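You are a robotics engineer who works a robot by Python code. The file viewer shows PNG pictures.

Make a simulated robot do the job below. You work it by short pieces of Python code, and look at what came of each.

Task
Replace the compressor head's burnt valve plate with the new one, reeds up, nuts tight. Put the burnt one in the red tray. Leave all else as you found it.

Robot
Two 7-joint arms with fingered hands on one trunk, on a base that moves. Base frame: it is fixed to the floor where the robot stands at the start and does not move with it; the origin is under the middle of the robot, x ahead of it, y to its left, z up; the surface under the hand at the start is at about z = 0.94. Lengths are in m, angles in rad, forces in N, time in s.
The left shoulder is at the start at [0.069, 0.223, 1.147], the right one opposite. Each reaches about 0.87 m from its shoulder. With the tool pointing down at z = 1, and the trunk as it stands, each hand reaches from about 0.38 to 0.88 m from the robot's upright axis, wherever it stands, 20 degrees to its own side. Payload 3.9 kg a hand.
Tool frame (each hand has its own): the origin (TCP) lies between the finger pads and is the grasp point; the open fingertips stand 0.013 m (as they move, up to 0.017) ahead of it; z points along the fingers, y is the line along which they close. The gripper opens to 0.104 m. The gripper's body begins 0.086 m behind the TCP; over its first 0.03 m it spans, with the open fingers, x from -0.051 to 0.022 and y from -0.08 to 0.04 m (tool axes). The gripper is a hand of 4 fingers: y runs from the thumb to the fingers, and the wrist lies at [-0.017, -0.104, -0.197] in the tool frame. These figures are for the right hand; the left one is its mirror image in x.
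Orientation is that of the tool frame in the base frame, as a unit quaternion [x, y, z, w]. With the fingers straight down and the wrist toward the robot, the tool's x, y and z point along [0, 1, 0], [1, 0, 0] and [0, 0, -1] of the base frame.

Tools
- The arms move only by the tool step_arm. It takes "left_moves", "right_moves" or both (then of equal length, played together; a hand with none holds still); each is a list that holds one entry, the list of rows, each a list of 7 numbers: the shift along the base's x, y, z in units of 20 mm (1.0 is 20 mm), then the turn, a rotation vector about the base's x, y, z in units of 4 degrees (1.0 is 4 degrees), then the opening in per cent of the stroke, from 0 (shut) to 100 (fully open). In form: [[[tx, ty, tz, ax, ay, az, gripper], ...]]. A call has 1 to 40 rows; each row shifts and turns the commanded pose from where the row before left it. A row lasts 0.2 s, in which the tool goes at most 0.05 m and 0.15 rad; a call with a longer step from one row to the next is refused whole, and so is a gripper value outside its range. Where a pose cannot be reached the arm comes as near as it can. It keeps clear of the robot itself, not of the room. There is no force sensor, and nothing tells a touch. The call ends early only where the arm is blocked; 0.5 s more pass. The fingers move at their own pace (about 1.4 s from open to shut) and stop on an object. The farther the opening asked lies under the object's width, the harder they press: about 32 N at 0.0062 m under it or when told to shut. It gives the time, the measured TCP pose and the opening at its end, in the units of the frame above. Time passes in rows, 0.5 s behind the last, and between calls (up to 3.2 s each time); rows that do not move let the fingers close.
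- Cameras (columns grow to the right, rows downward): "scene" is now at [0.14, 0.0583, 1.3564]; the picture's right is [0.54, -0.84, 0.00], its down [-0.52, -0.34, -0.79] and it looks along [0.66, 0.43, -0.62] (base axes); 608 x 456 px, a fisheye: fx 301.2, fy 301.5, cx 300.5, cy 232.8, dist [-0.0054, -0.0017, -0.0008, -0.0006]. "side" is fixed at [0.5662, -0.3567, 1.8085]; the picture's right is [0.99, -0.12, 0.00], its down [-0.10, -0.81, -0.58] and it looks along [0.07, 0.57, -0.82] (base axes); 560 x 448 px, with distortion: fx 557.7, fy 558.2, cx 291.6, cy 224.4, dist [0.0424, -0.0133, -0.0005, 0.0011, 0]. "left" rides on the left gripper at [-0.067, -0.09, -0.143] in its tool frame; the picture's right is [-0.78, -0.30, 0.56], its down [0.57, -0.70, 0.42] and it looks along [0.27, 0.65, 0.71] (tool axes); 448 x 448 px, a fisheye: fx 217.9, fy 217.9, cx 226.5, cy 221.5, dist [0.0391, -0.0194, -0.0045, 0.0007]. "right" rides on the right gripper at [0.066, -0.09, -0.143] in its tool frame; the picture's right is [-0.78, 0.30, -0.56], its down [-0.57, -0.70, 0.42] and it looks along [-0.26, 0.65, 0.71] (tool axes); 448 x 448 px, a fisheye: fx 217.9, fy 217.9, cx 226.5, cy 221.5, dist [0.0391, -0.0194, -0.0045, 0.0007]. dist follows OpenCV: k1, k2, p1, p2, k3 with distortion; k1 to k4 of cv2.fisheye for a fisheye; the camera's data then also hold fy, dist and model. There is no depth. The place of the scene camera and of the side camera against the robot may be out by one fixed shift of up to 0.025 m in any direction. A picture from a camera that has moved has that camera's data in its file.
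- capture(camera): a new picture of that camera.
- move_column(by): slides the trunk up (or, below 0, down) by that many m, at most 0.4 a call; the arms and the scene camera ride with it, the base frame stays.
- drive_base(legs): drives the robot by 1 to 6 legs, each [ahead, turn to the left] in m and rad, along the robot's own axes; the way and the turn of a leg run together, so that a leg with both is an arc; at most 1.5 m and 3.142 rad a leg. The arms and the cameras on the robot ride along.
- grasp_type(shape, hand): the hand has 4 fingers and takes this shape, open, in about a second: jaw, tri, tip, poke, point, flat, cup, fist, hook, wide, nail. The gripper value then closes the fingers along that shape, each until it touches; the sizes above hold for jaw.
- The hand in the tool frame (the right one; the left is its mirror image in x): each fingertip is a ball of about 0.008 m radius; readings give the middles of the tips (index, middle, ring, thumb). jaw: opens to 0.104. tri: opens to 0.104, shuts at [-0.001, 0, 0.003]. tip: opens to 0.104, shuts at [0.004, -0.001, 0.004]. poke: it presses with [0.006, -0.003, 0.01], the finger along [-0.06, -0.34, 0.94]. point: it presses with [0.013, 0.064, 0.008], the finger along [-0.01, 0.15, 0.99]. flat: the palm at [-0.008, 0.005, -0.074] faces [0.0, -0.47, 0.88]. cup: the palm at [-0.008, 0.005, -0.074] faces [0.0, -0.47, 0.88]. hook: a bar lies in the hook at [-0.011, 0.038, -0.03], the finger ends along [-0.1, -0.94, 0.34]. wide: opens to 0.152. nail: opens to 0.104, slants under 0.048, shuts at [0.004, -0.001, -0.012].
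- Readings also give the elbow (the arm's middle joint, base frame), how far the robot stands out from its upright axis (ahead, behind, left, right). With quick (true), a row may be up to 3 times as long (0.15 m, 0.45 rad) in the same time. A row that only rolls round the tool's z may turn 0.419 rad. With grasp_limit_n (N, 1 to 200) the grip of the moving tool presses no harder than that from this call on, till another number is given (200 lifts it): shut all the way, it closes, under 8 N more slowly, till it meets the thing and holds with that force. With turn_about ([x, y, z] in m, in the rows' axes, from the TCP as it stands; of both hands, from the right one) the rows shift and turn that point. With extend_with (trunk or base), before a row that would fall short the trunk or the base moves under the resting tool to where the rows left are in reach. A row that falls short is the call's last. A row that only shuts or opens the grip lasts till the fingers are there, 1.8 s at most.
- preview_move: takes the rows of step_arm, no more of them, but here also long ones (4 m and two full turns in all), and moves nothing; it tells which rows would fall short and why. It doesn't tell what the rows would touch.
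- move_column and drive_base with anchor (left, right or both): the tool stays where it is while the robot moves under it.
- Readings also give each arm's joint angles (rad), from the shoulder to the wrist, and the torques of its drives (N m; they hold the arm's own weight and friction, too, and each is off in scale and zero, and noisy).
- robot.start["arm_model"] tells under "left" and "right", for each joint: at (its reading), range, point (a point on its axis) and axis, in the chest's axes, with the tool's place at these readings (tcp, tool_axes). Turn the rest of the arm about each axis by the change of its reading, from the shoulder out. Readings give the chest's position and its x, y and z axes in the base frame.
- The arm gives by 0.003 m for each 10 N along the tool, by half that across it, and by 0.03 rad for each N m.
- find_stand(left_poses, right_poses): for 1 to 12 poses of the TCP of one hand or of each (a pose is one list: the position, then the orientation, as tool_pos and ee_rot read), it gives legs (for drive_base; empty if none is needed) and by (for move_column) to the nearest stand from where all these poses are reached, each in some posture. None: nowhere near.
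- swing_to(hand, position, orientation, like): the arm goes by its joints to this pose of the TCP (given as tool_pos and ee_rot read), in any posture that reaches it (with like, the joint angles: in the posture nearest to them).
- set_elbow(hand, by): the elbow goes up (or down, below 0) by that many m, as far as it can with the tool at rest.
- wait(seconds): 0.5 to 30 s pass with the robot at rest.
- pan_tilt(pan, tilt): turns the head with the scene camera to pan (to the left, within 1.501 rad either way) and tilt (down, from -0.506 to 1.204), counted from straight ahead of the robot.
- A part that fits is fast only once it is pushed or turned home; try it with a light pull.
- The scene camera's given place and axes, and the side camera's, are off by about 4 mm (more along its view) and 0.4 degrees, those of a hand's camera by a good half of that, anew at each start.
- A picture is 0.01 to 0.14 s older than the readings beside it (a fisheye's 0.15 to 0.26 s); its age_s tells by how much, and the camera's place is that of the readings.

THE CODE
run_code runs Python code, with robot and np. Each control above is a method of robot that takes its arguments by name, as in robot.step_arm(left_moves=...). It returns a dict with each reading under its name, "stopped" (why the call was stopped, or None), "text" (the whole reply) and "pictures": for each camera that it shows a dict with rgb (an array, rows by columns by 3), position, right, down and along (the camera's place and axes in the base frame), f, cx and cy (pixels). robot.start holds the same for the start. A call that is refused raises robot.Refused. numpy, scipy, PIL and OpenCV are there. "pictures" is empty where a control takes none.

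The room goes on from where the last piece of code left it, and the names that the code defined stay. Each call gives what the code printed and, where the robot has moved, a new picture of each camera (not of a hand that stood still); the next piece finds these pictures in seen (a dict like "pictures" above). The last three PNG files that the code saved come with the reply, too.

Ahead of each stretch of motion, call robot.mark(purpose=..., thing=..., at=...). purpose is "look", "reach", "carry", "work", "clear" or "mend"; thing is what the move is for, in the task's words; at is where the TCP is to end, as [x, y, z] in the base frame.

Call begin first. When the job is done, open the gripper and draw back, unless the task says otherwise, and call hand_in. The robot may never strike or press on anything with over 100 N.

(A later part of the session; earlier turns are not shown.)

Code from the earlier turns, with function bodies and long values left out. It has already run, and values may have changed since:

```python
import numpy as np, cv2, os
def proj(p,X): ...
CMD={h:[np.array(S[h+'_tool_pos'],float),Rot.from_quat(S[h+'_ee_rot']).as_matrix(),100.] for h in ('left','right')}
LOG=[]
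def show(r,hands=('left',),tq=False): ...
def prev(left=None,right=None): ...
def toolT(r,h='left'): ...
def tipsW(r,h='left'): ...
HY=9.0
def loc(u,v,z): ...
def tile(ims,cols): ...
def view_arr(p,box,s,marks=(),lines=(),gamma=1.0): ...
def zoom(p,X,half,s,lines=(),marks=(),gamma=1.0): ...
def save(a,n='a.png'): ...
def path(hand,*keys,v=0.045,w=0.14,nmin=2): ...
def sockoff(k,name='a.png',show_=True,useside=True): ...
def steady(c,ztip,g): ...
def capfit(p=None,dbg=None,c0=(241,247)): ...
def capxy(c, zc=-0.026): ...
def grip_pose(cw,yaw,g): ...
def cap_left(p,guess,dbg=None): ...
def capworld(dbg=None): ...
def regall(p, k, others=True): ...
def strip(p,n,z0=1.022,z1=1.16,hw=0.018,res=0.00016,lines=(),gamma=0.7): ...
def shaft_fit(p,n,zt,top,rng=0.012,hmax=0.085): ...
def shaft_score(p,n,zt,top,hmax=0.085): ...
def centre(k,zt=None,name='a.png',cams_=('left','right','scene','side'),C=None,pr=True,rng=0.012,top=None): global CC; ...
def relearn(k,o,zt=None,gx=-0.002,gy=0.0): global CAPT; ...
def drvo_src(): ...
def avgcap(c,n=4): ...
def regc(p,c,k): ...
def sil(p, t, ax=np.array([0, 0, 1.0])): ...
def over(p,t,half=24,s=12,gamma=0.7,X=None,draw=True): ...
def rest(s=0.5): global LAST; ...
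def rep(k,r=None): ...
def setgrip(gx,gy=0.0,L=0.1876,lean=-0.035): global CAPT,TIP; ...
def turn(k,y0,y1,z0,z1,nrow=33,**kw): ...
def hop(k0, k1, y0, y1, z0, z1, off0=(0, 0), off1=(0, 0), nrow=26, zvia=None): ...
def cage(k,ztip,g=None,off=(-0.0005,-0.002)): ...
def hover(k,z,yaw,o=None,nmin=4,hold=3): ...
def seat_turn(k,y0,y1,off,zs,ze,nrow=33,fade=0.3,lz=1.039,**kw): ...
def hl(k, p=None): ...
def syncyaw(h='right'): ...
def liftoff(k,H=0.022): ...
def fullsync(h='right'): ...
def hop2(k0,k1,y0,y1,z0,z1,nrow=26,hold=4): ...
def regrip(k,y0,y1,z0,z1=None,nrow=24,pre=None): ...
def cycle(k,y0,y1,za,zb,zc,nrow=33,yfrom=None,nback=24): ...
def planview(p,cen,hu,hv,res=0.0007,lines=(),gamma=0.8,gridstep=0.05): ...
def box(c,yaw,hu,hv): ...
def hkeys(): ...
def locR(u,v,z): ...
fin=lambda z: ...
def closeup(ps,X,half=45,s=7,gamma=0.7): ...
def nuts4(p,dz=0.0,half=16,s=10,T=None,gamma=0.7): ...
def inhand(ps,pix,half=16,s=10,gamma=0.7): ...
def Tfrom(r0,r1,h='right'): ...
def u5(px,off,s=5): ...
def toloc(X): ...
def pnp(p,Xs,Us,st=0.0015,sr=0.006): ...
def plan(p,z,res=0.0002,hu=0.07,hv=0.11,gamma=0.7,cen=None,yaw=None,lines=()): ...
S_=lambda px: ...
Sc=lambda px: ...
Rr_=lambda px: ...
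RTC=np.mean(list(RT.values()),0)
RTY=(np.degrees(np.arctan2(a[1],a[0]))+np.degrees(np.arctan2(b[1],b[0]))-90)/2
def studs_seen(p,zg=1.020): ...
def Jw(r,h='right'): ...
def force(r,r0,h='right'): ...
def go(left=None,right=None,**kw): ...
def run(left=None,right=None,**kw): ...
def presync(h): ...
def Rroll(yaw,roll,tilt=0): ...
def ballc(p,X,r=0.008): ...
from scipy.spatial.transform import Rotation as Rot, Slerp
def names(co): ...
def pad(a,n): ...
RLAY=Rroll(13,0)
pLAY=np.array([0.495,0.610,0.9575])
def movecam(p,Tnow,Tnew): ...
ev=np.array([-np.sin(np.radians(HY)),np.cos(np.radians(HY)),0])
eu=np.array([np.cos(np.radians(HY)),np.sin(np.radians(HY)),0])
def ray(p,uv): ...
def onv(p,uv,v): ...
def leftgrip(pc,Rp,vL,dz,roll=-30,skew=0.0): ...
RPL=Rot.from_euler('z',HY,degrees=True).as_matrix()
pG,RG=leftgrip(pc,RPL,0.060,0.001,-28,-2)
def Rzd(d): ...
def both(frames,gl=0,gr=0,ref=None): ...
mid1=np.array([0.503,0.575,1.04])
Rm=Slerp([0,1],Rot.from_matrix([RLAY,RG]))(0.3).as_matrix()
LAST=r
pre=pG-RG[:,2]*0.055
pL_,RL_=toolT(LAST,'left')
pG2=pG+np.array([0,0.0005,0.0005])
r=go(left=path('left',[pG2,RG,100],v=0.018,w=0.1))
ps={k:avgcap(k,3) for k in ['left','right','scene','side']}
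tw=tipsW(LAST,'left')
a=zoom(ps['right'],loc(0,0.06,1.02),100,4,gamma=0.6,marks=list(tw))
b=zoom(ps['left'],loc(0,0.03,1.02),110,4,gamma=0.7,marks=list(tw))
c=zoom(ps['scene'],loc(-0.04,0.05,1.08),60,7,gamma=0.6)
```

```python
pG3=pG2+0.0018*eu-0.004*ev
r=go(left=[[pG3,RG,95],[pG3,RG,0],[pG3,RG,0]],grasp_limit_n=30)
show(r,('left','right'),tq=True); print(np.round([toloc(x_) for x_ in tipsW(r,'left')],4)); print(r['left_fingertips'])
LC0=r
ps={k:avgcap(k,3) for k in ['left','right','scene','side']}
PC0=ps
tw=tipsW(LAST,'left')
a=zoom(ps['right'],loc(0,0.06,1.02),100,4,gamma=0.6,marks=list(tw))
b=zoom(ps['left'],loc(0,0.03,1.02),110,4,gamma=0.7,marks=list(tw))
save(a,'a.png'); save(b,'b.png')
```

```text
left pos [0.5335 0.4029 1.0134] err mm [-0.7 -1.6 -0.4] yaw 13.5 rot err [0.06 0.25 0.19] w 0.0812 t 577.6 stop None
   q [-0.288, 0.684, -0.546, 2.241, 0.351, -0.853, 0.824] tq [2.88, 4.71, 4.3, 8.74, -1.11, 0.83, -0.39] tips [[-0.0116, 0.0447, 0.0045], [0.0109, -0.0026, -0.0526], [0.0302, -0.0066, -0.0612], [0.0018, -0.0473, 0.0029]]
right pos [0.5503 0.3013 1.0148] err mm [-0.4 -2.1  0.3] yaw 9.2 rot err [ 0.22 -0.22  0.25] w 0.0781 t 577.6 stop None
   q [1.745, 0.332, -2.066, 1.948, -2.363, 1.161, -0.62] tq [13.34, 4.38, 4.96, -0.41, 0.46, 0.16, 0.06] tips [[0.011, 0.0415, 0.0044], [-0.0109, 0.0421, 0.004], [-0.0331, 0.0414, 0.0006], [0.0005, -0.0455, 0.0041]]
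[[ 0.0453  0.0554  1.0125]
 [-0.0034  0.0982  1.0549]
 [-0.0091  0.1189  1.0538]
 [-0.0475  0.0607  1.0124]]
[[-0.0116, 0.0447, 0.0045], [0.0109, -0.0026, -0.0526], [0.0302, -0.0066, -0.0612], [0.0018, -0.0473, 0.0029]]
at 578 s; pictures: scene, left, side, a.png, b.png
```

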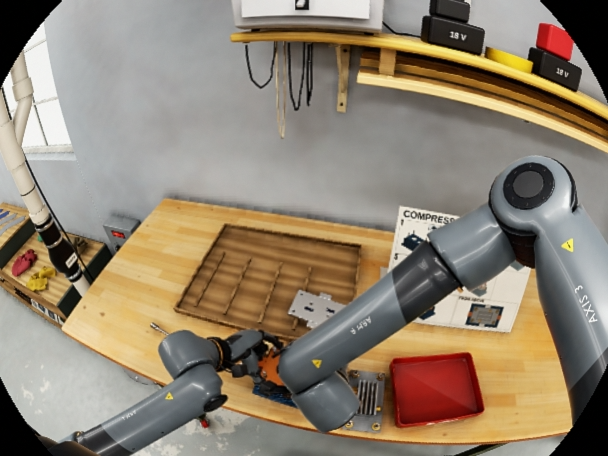

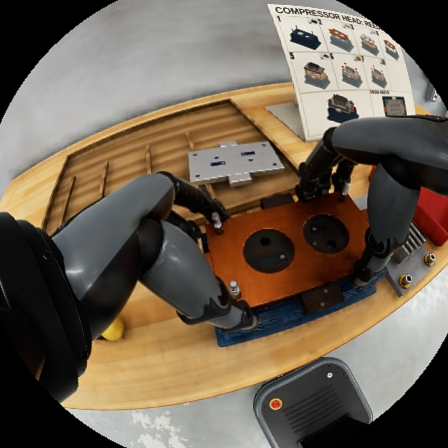

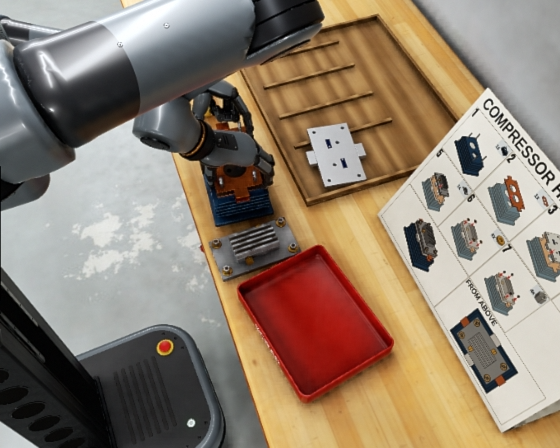

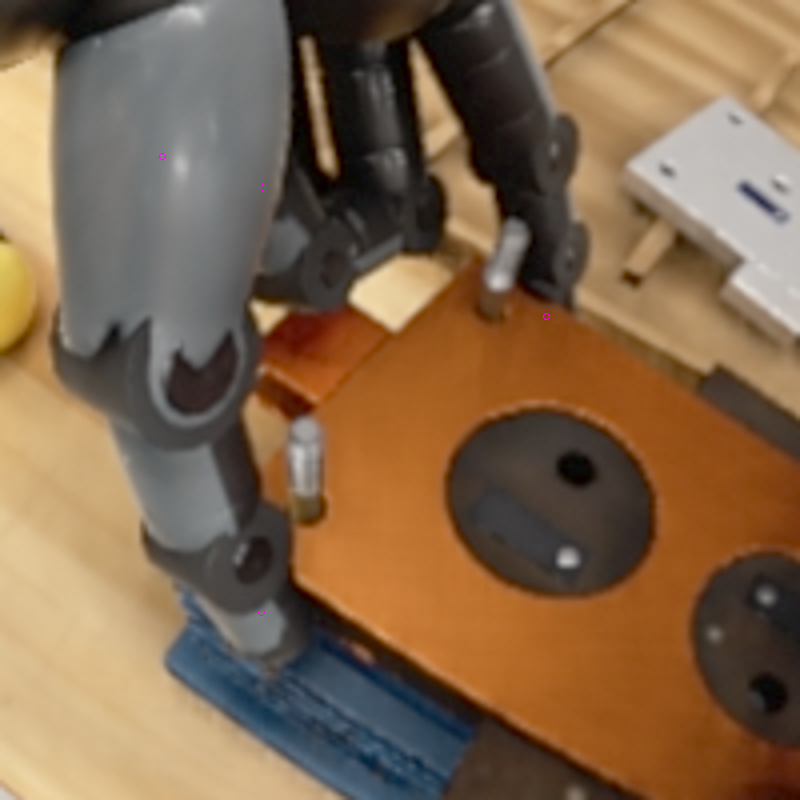

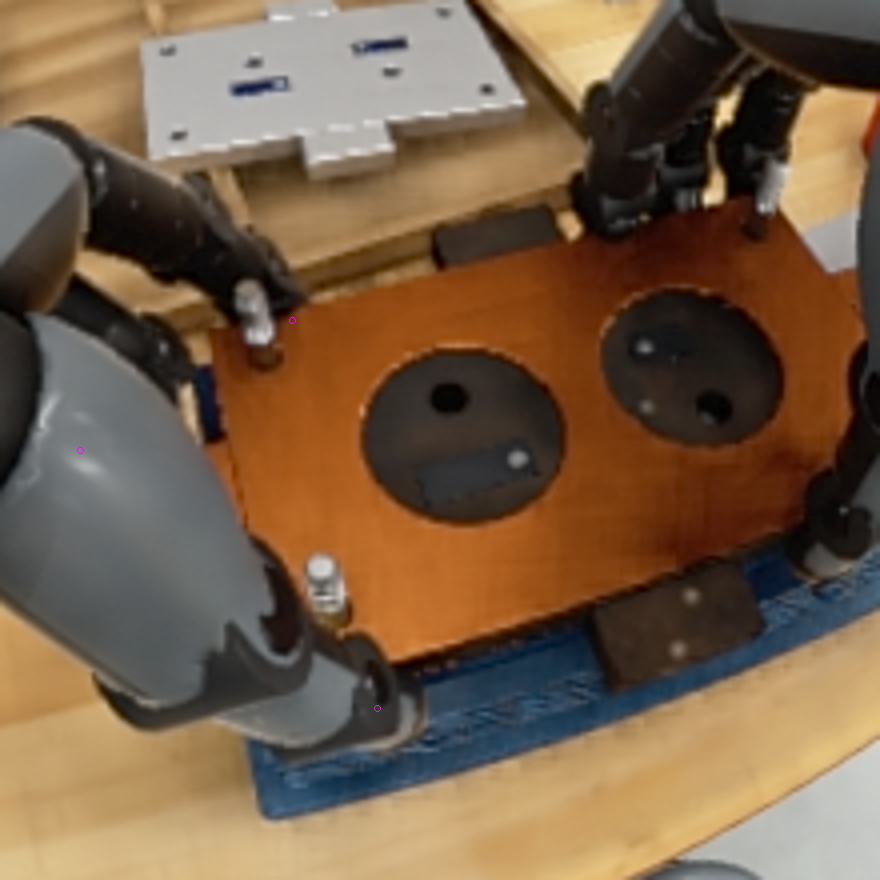

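```python
PC=None if False else globals().get('PC')
pcB=locR(0,0,1.0115)
REFB=(pcB,RPL,CMD['left'][0].copy(),CMD['left'][1].copy(),CMD['right'][0].copy(),CMD['right'][1].copy())
robot.mark(purpose='carry',thing='burnt valve plate',at=[0.651,0.032,0.955])
fr=[(pcB+np.array([0,0,dz]),RPL) for dz in [0.003,0.007,0.011,0.015]]
Ls,Rs=both(fr,ref=REFB)
r=go(left=Ls,right=Rs)
show(r,('left','right'),tq=True)
print(force(r,LC0,'left'),force(r,LC0,'right'))
ps={k:avgcap(k,3) for k in ['left','right','scene','side']}
PC1=ps
def pair(k,box,s=3):
    return np.hstack([np.array(view_arr(PP[k],box,s,gamma=0.7)) for PP in (PC0,PC1)])
save(pair('right',(60,150,280,370)),'a.png'); save(pair('left',(190,150,410,370)),'b.png'); save(pair('side',(185,80,295,240),5),'c.png')
```

```text
left pos [0.5327 0.403  1.0275] err mm [-1.5 -1.5 -1.3] yaw 13.5 rot err [0.06 0.25 0.19] w 0.0812 t 578.9 stop None
   q [-0.283, 0.716, -0.539, 2.281, 0.363, -0.876, 0.848] tq [3.69, 5.48, 4.82, 8.47, -1.12, 0.76, -0.38] tips [[-0.0116, 0.0447, 0.0045], [0.0114, -0.0014, -0.0566], [0.0305, -0.0046, -0.0648], [0.0011, -0.0467, 0.0038]]
right pos [0.5505 0.3027 1.0285] err mm [-0.2 -0.7 -1. ] yaw 9.3 rot err [ 0.14 -0.15  0.25] w 0.0787 t 578.9 stop None
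   q [1.775, 0.356, -2.053, 1.977, -2.34, 1.159, -0.632] tq [15.4, 5.67, 5.03, -0.38, 0.26, 0.84, 0.12] tips [[0.0113, 0.0421, 0.0051], [-0.0109, 0.0421, 0.004], [-0.0331, 0.0414, 0.0006], [0.0005, -0.0455, 0.0041]]
(array([ 0.1 ,  0.7 , -0.04, -0.03,  0.03, -0.  ]), array([ 0.81,  0.77,  0.52, -0.27, -0.01, -0.07,  0.01]), array([ 0.32, -0.13,  0.19,  0.44, -0.04,  0.14,  0.02])) (array([ 1.09, -1.41,  5.39,  0.04, -0.  ,  0.  ]), array([ 2.06,  1.29,  0.07,  0.03, -0.2 ,  0.68,  0.06]), array([ 0.31,  0.13,  0.22, -0.04, -0.04,  0.06,  0.01]))
at 579 s; pictures: scene, right, left, side, a.png, b.png, c.png
```

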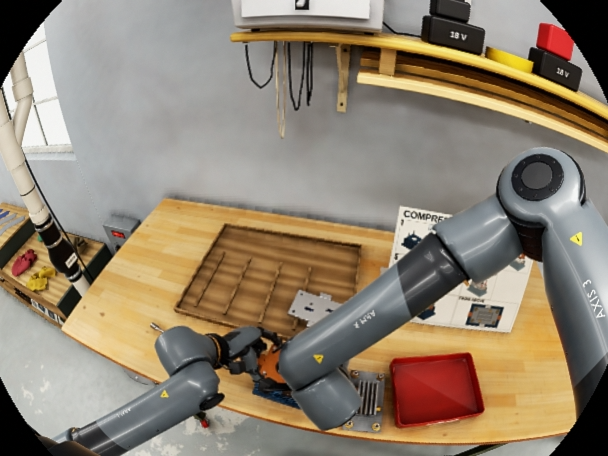

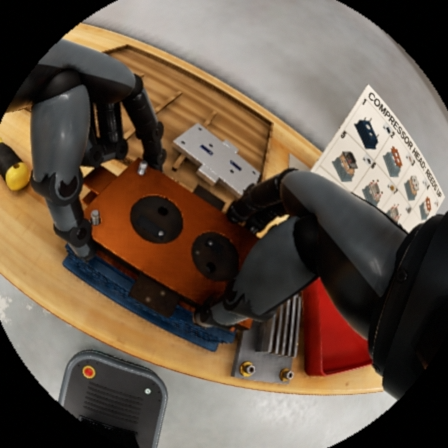

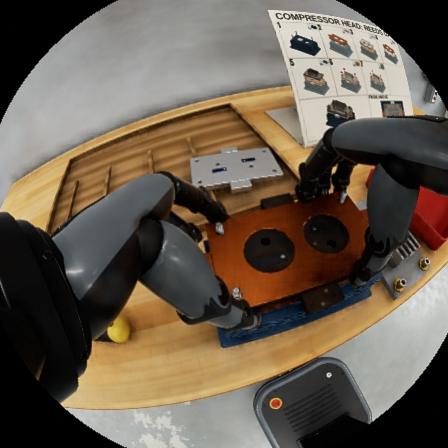

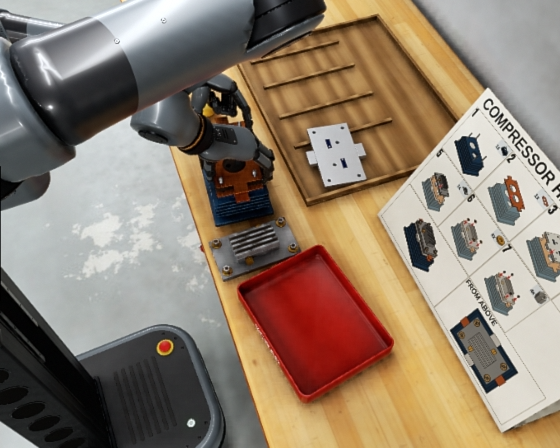

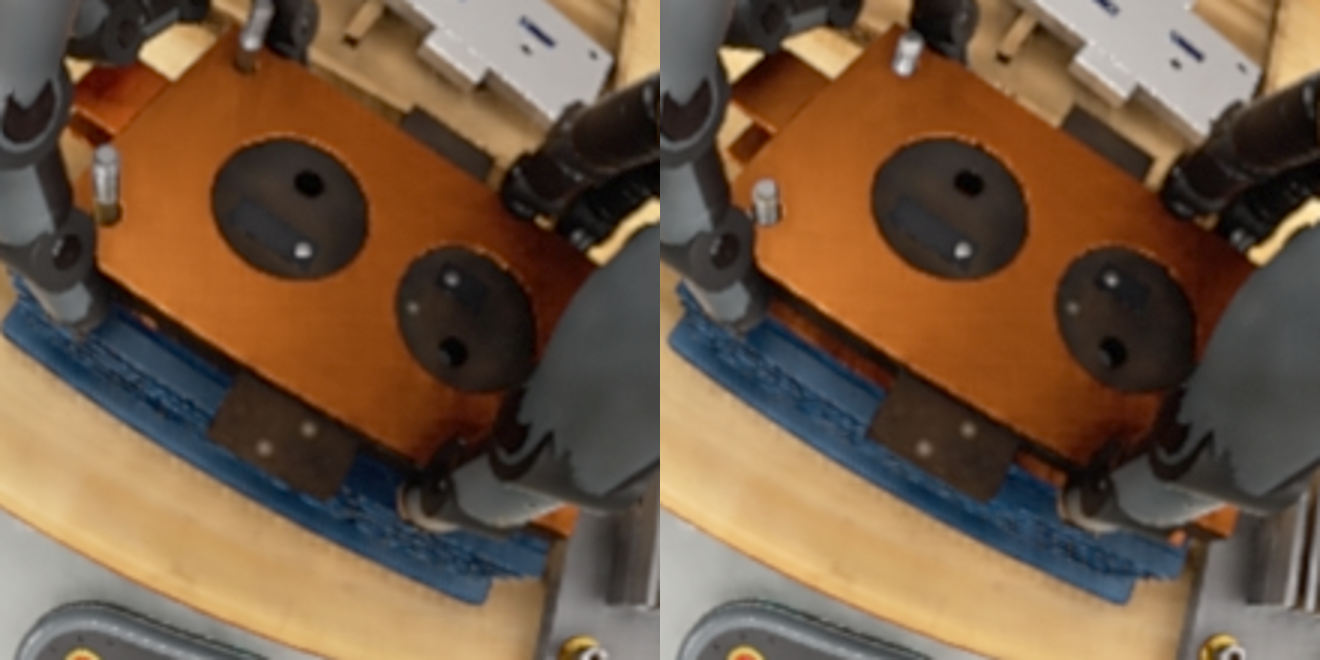

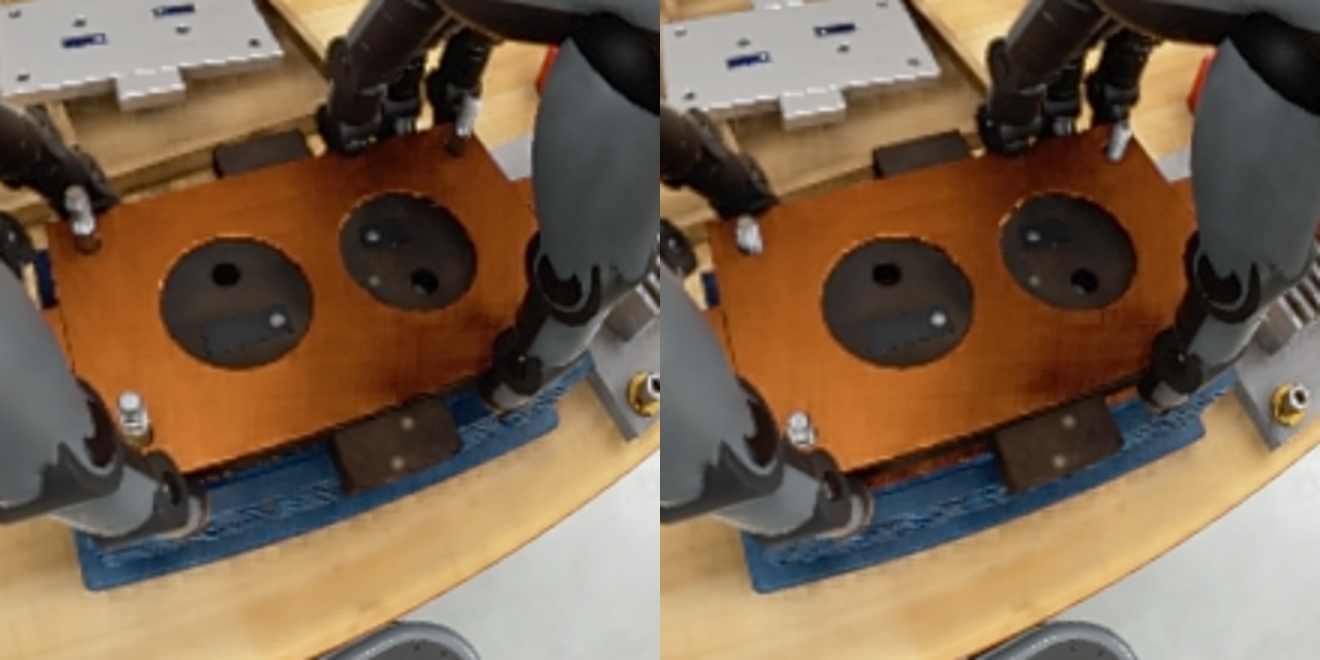

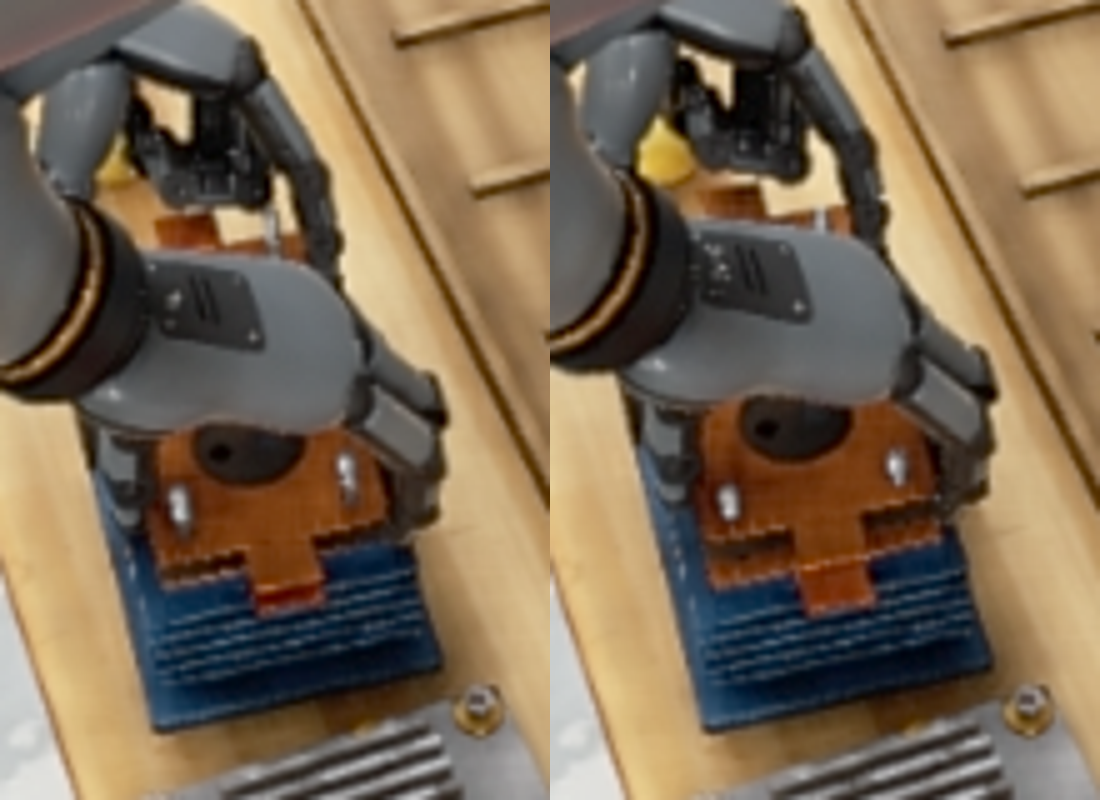

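```python
fr=[(pcB+np.array([0,0,dz]),RPL) for dz in [0.019,0.025,0.031,0.037,0.043,0.049,0.054]]
Ls,Rs=both(fr,ref=REFB)
r=go(left=Ls,right=Rs)
show(r,('left','right'),tq=True)
ps={k:avgcap(k,3) for k in ['left','right','scene','side']}
PC1=ps
save(pair('right',(60,150,280,370)),'a.png'); save(pair('left',(190,150,410,370)),'b.png'); save(pair('side',(185,80,295,240),5),'c.png')
```

```text
left pos [0.5342 0.4038 1.0661] err mm [ 0.  -0.7 -1.7] yaw 13.3 rot err [ 0.17  0.12 -0.04] w 0.0815 t 580.8 stop None
   q [-0.264, 0.747, -0.499, 2.381, 0.405, -0.972, 0.88] tq [4.83, 6.15, 5.66, 8.36, -1.17, 1.18, -0.26] tips [[-0.0116, 0.0447, 0.0045], [0.0114, -0.0014, -0.0566], [0.0305, -0.0046, -0.0648], [0.0011, -0.0467, 0.0038]]
right pos [0.5503 0.3031 1.0681] err mm [-0.4 -0.3 -0.4] yaw 9.0 rot err [ 0.21 -0.05  0.01] w 0.0784 t 580.8 stop None
   q [1.862, 0.433, -2.007, 2.056, -2.257, 1.164, -0.675] tq [14.24, 4.63, 5.86, -1.39, 0.0, 0.67, 0.1] tips [[0.0113, 0.0421, 0.0051], [-0.0109, 0.0421, 0.004], [-0.0331, 0.0414, 0.0006], [-0.0012, -0.0469, 0.0036]]
at 581 s; pictures: scene, right, left, side, a.png, b.png, c.png
```

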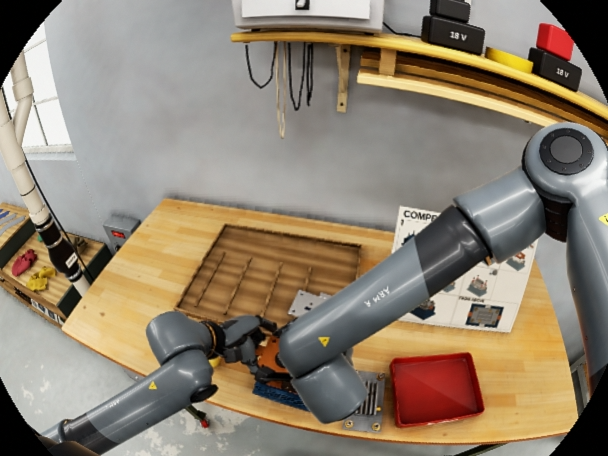

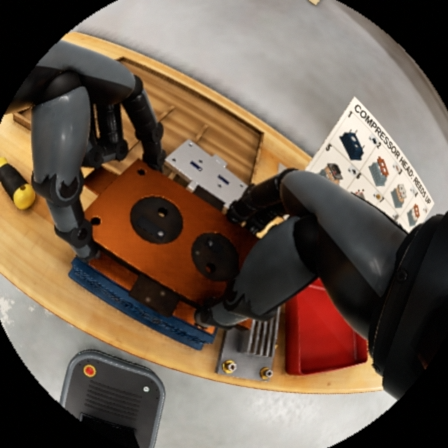

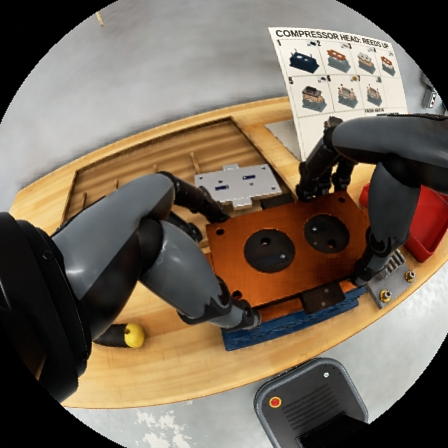

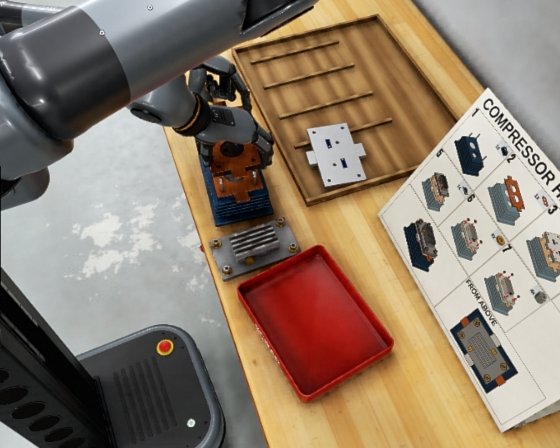

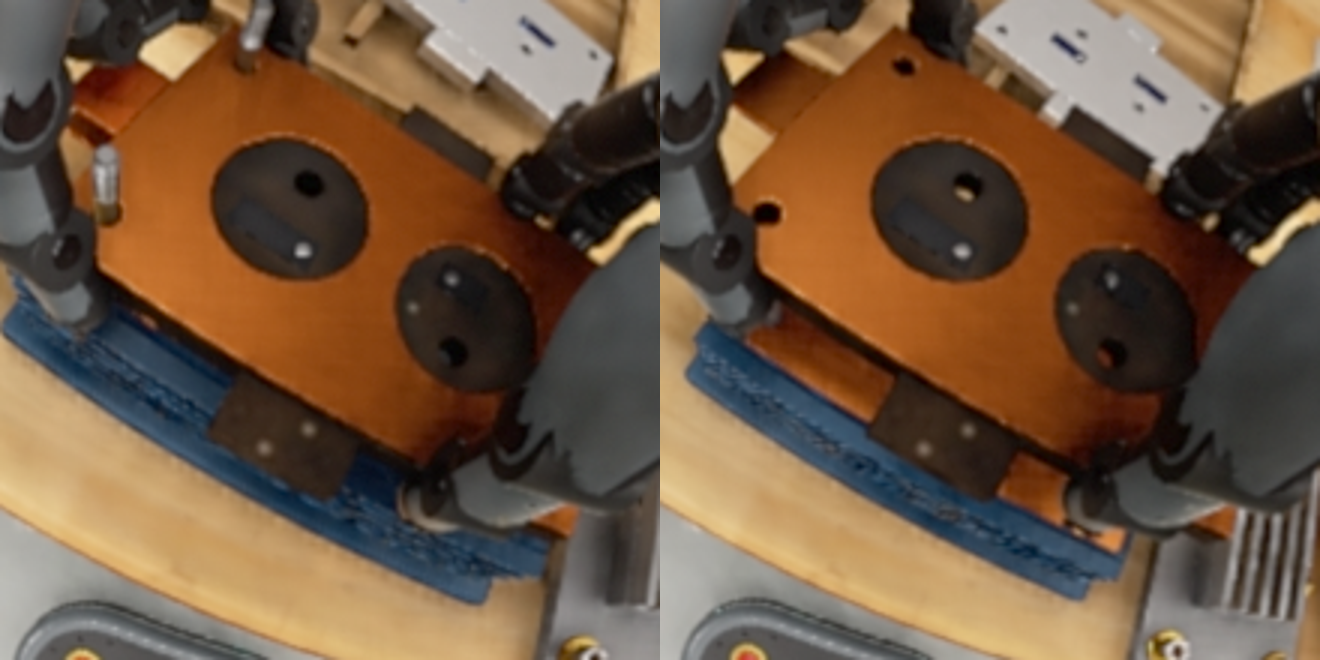

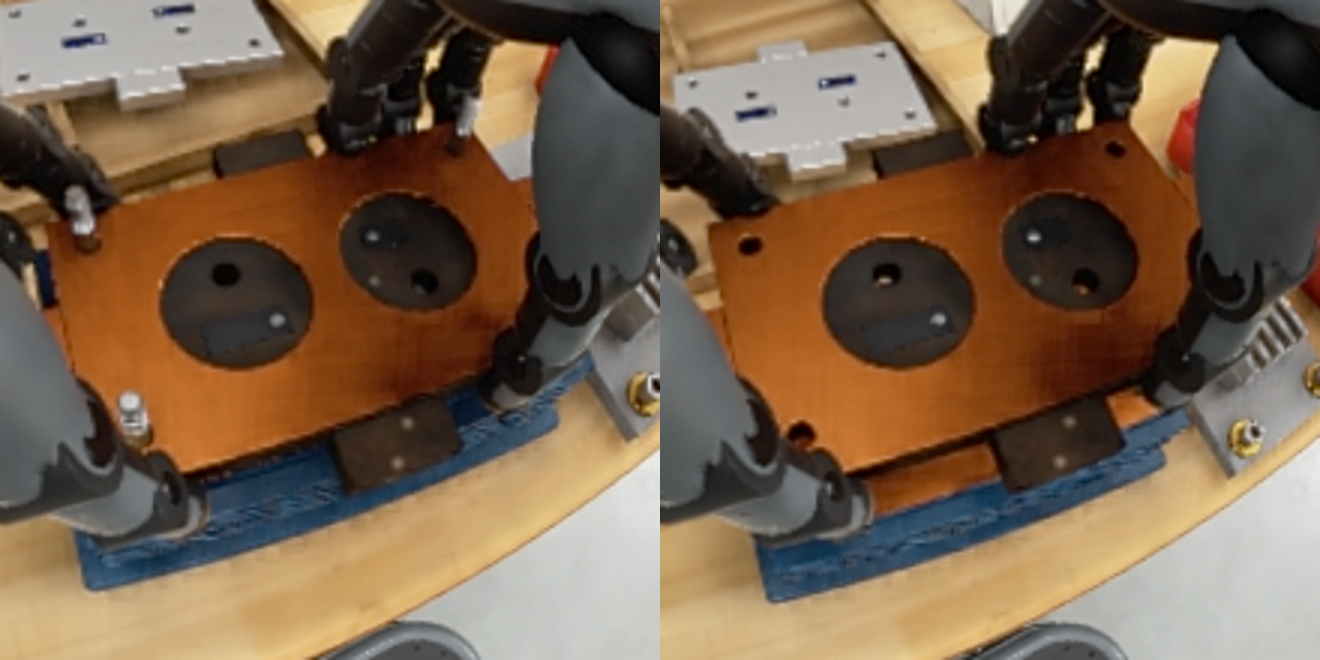

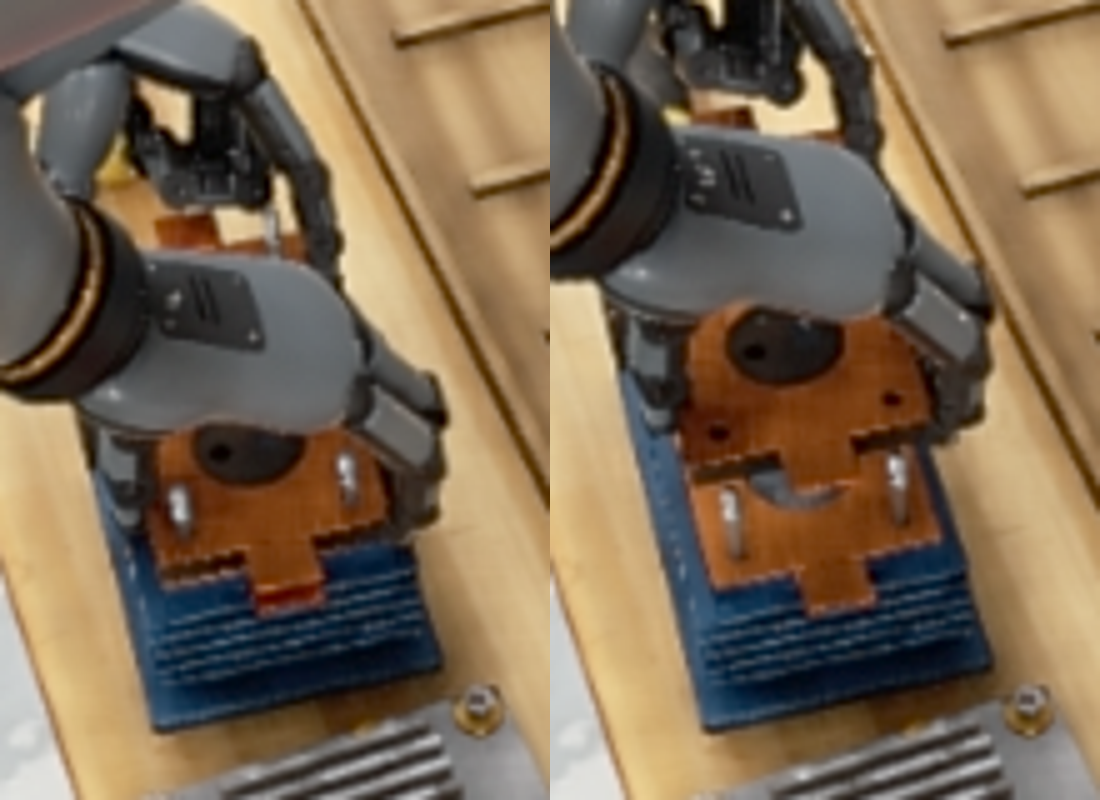

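```python
REF_OFF=(PC1,r); REF_ON=(PC0,LC0)
def trayl(c,yaw,hu,hv,z):
    Rr_z=Rzd(yaw); return np.array([np.r_[c[:2],z]+Rr_z@np.array([su*hu,sv*hv,0]) for su,sv in [(-1,-1),(1,-1),(1,1),(-1,1),(-1,-1)]])
c3=np.r_[RTC[:2],0]
ims=[]
for k in ['side','scene']:
    for z in [0.977,0.946]:
        ims.append(np.array(plan(PC1[k],z,res=0.0005,hu=0.11,hv=0.14,cen=c3,yaw=RTY,lines=[trayl(c3,RTY,0.0815,0.1065,z)])))
print([i.shape for i in ims])
save(tile(ims,2),'a.png')
```

```text
[(440, 560, 3), (440, 560, 3), (440, 560, 3), (440, 560, 3)]
at 581 s; pictures: a.png
```

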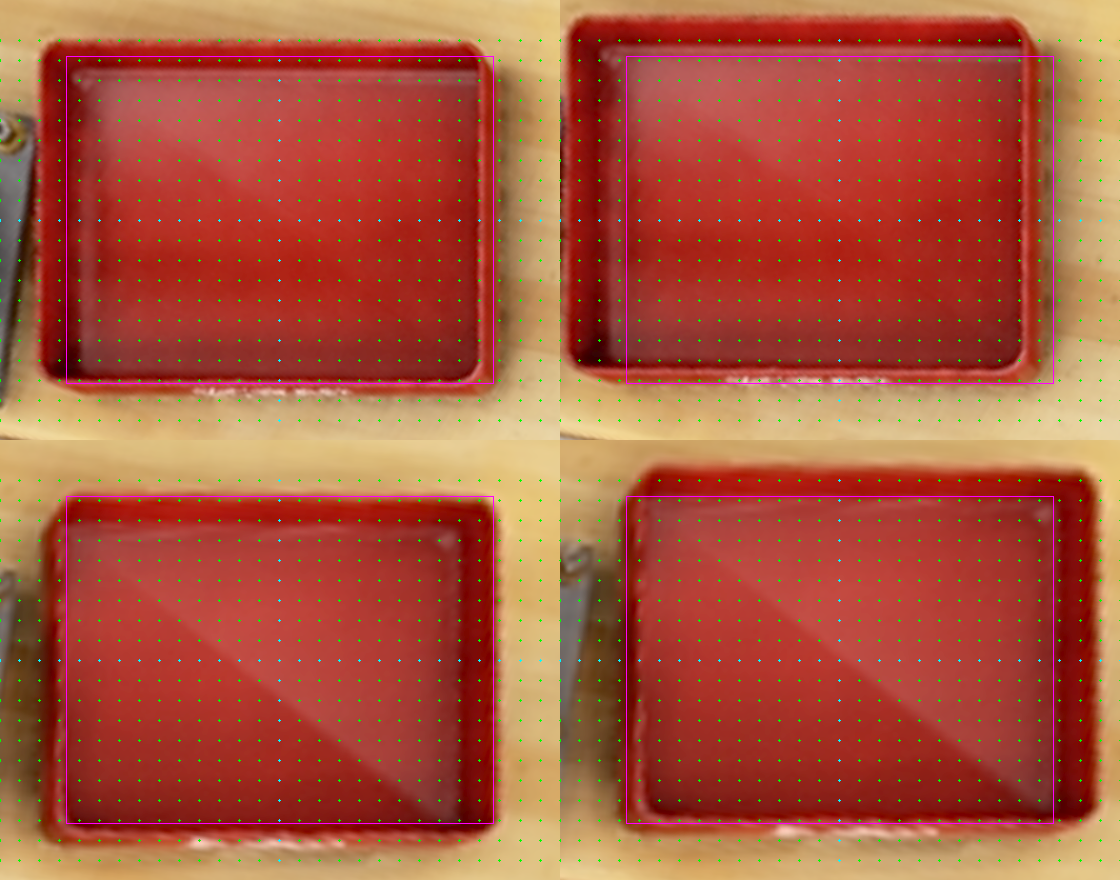

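```python
def platepath(keys,n):
    """keys: list of (centre, yaw, pitch) -> n eased frames along a smooth curve"""
    from scipy.interpolate import CubicSpline, PchipInterpolator
    Pk=np.array([np.r_[k[0],k[1],k[2] if len(k)>2 else 0.] for k in keys])
    s_=np.r_[0,np.cumsum(np.linalg.norm(np.diff(Pk[:,:3],axis=0),axis=1)+1e-4)]; s_/=s_[-1]
    cs=PchipInterpolator(s_,Pk,axis=0)
    t=np.arange(1,n+1)/n
    a_=0.25
    e_=np.where(t<a_,t*t/(2*a_),np.where(t>1-a_,(1-a_)-(1-t)**2/(2*a_),t-a_/2))/(1-a_)
    return [(v_[:3],Rzd(v_[3])@Rot.from_euler('x',v_[4],degrees=True).as_matrix()) for v_ in cs(e_)]
pcT=np.array([0.650,0.033,1.022])
fr=platepath([(pcB+np.array([0,0,0.054]),HY),(np.array([0.575,0.25,1.072]),13.),(np.array([0.625,0.11,1.055]),20.),(pcT,24.)],20)
Ls,Rs=both(fr,ref=REFB)
print(max(np.linalg.norm(Ls[i+1][0]-Ls[i][0]) for i in range(len(Ls)-1)))
print(prev(left=Ls,right=Rs))
r=go(left=Ls,right=Rs)
show(r,('left','right'),tq=True)
ps={k:avgcap(k,3) for k in ['left','right','scene','side']}
PC1=ps
save(pair('right',(60,150,280,370)),'a.png'); save(pair('left',(190,150,410,370)),'b.png')
```

```text
0.022317152810296715
every row is in reach
left fingertips at the last pose, as now bent (base frame): [[0.668, 0.103, 1.022], [0.606, 0.124, 1.069], [0.593, 0.141, 1.067], [0.582, 0.069, 1.022]]
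right fingertips at the last pose, as now bent (base frame): [[0.699, 0.027, 1.021], [0.708, 0.007, 1.02], [0.717, -0.013, 1.021], [0.624, -0.02, 1.021]]
left pos [0.6237 0.0907 1.0223] err mm [-0.2 -2.6 -2. ] yaw 28.3 rot err [-0.24  0.02  0.03] w 0.0811 t 585.4 stop None
   q [0.183, -0.021, -1.211, 1.611, -0.431, -1.216, 1.716] tq [6.33, -8.41, 1.74, 9.42, -1.63, 0.44, -0.25] tips [[-0.0116, 0.0447, 0.0045], [0.0114, -0.0014, -0.0566], [0.0305, -0.0046, -0.0648], [-0.0004, -0.0468, 0.0038]]
right pos [ 0.6655 -0.002   1.0255] err mm [-0.6 -1.9  0.5] yaw 24.1 rot err [0.21 0.06 0.11] w 0.0777 t 585.4 stop None
   q [1.491, 1.656, -2.224, 2.149, -2.857, 0.367, -1.501] tq [11.2, 3.36, 6.24, -1.55, -0.05, 0.16, 0.1] tips [[0.0113, 0.0421, 0.0051], [-0.0109, 0.0421, 0.004], [-0.0331, 0.0414, 0.0006], [0.0004, -0.046, 0.0044]]
at 585 s; pictures: scene, right, left, side, a.png, b.png
```

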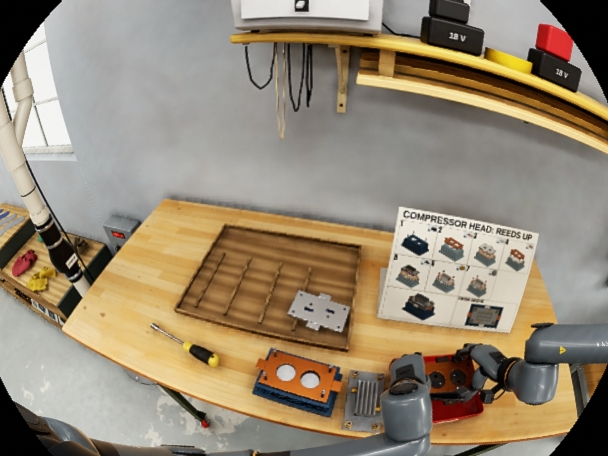

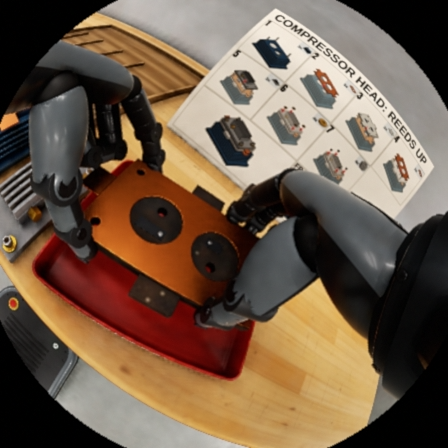

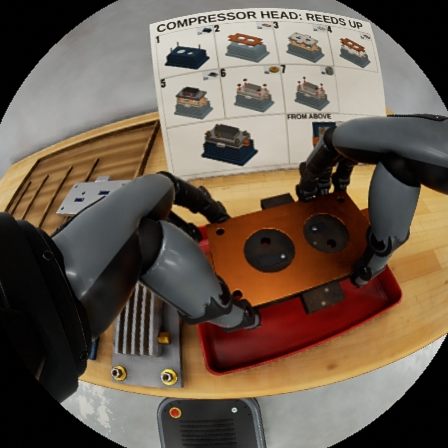

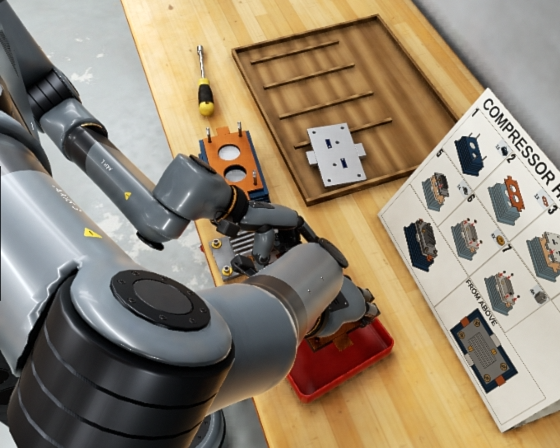

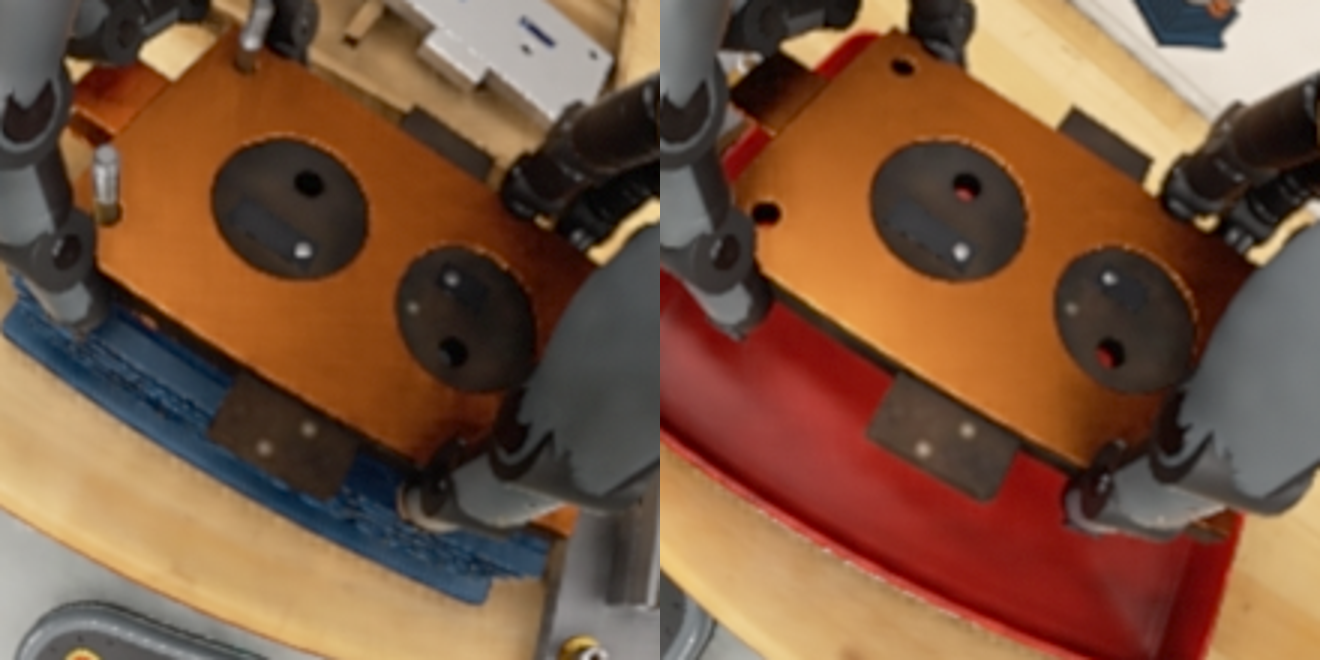

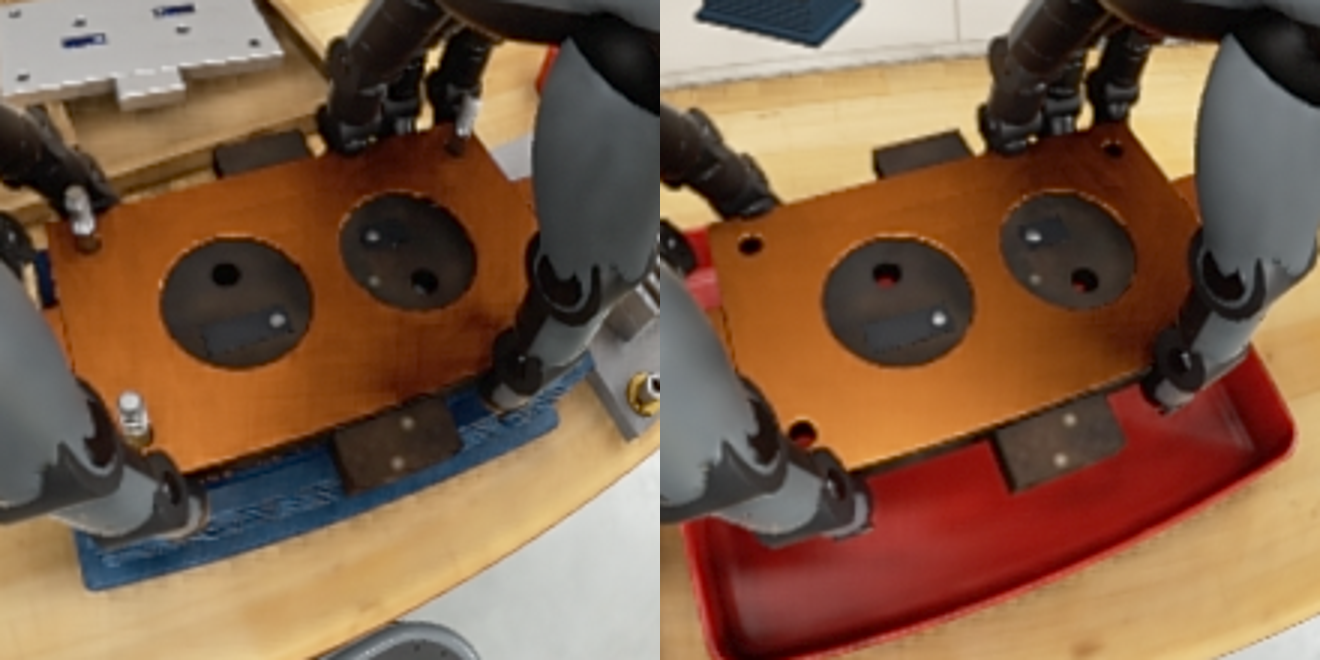

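```python
ims=[]
for PP,k in [(PC1,'left'),(PC1,'right'),(REF_OFF[0],'right'),(REF_OFF[0],'left')]:
    z=0.978
    ims.append(np.array(plan(PP[k],z,res=0.0005,hu=0.11,hv=0.14,cen=c3,yaw=RTY,lines=[trayl(c3,RTY,0.0815,0.1065,z)])))
save(tile(ims,2),'a.png')
```

```text
at 585 s; pictures: a.png
```

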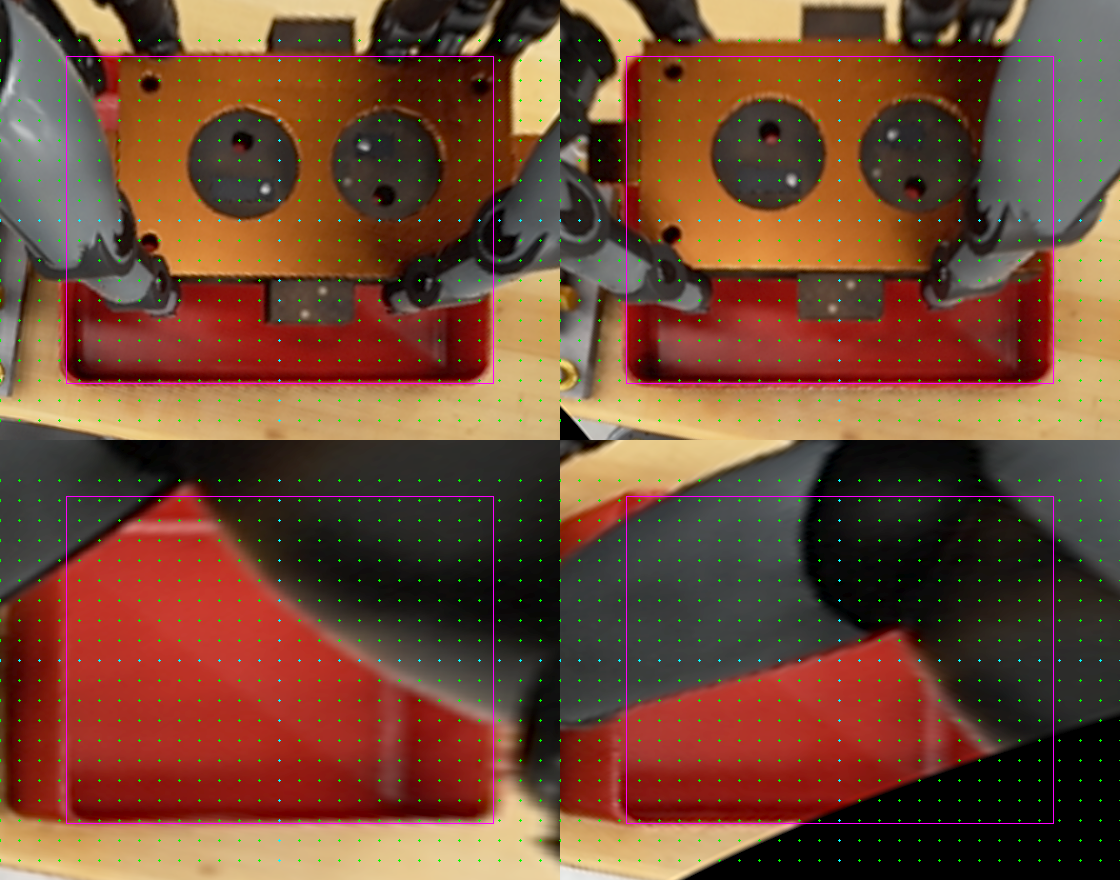

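```python
eo=[e if isinstance(e,dict) else e[-1] for e in LOG]
def at(t): return min(eo,key=lambda e:abs(e['clock']-t))
def toolplane(p,uv,Tt,x):
    o_=np.array(p['position'],float); d=ray(p,np.array(uv,float)); pt,Rt=Tt
    ot=Rt.T@(o_-pt); dt=Rt.T@d; t=(x-ot[0])/dt[0]; return ot+t*dt
rh=at(574.2); Th=toolT(rh,'left')
cam=movecam(PC0['right'],toolT(LC0,'right'),toolT(rh,'right'))
cp=proj(cam,Th[0]+np.array([0,0,-0.01]))
for nm,px,x_ in [('tip',(320,152),0.011),('DIP',(392,208),0.002),('DIPlow',(385,255),0.004),('PIP',(512,170),0.002),('PIPlow',(505,208),0.004),('ringlow',(330,265),0.03)]:
    print('open',nm,np.round(toolplane(cam,(int(cp[0])-110+px[0]/4,int(cp[1])-110+px[1]/4),Th,x_)*1000,1))
Tc=toolT(LC0,'left'); cp=proj(PC0['right'],loc(0,0.06,1.02))
for nm,px,x_ in [('DIP',(328,268),0.002),('DIPlow',(318,308),0.004),('PIP',(432,210),0.002),('PIPlow',(420,250),0.004)]:
    print('shut',nm,np.round(toolplane(PC0['right'],(int(cp[0])-100+px[0]/4,int(cp[1])-100+px[1]/4),Tc,x_)*1000,1))
a=zoom(PC1['right'],toolT(LAST,'left')[0]+np.array([-0.01,0.03,0.02]),60,8,gamma=0.5); save(a,'a.png')
b=zoom(PC1['side'],toolT(LAST,'left')[0]+np.array([-0.01,0.03,0.02]),50,8,gamma=0.5); save(b,'b.png')
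```

```text
open tip [ 11.   -3.5 -45. ]
open DIP [  2.    0.9 -32.6]
open DIPlow [  4.   -0.9 -25.6]
open PIP [  2.   30.5 -30.1]
open PIPlow [  4.   29.2 -23.4]
open ringlow [ 30.    8.2 -22.8]
shut DIP [  2.   -1.5 -35.9]
shut DIPlow [  4.   -5.1 -29.7]
shut PIP [  2.   30.9 -29.4]
shut PIPlow [  4.   26.5 -22.3]
at 585 s; pictures: a.png, b.png
```

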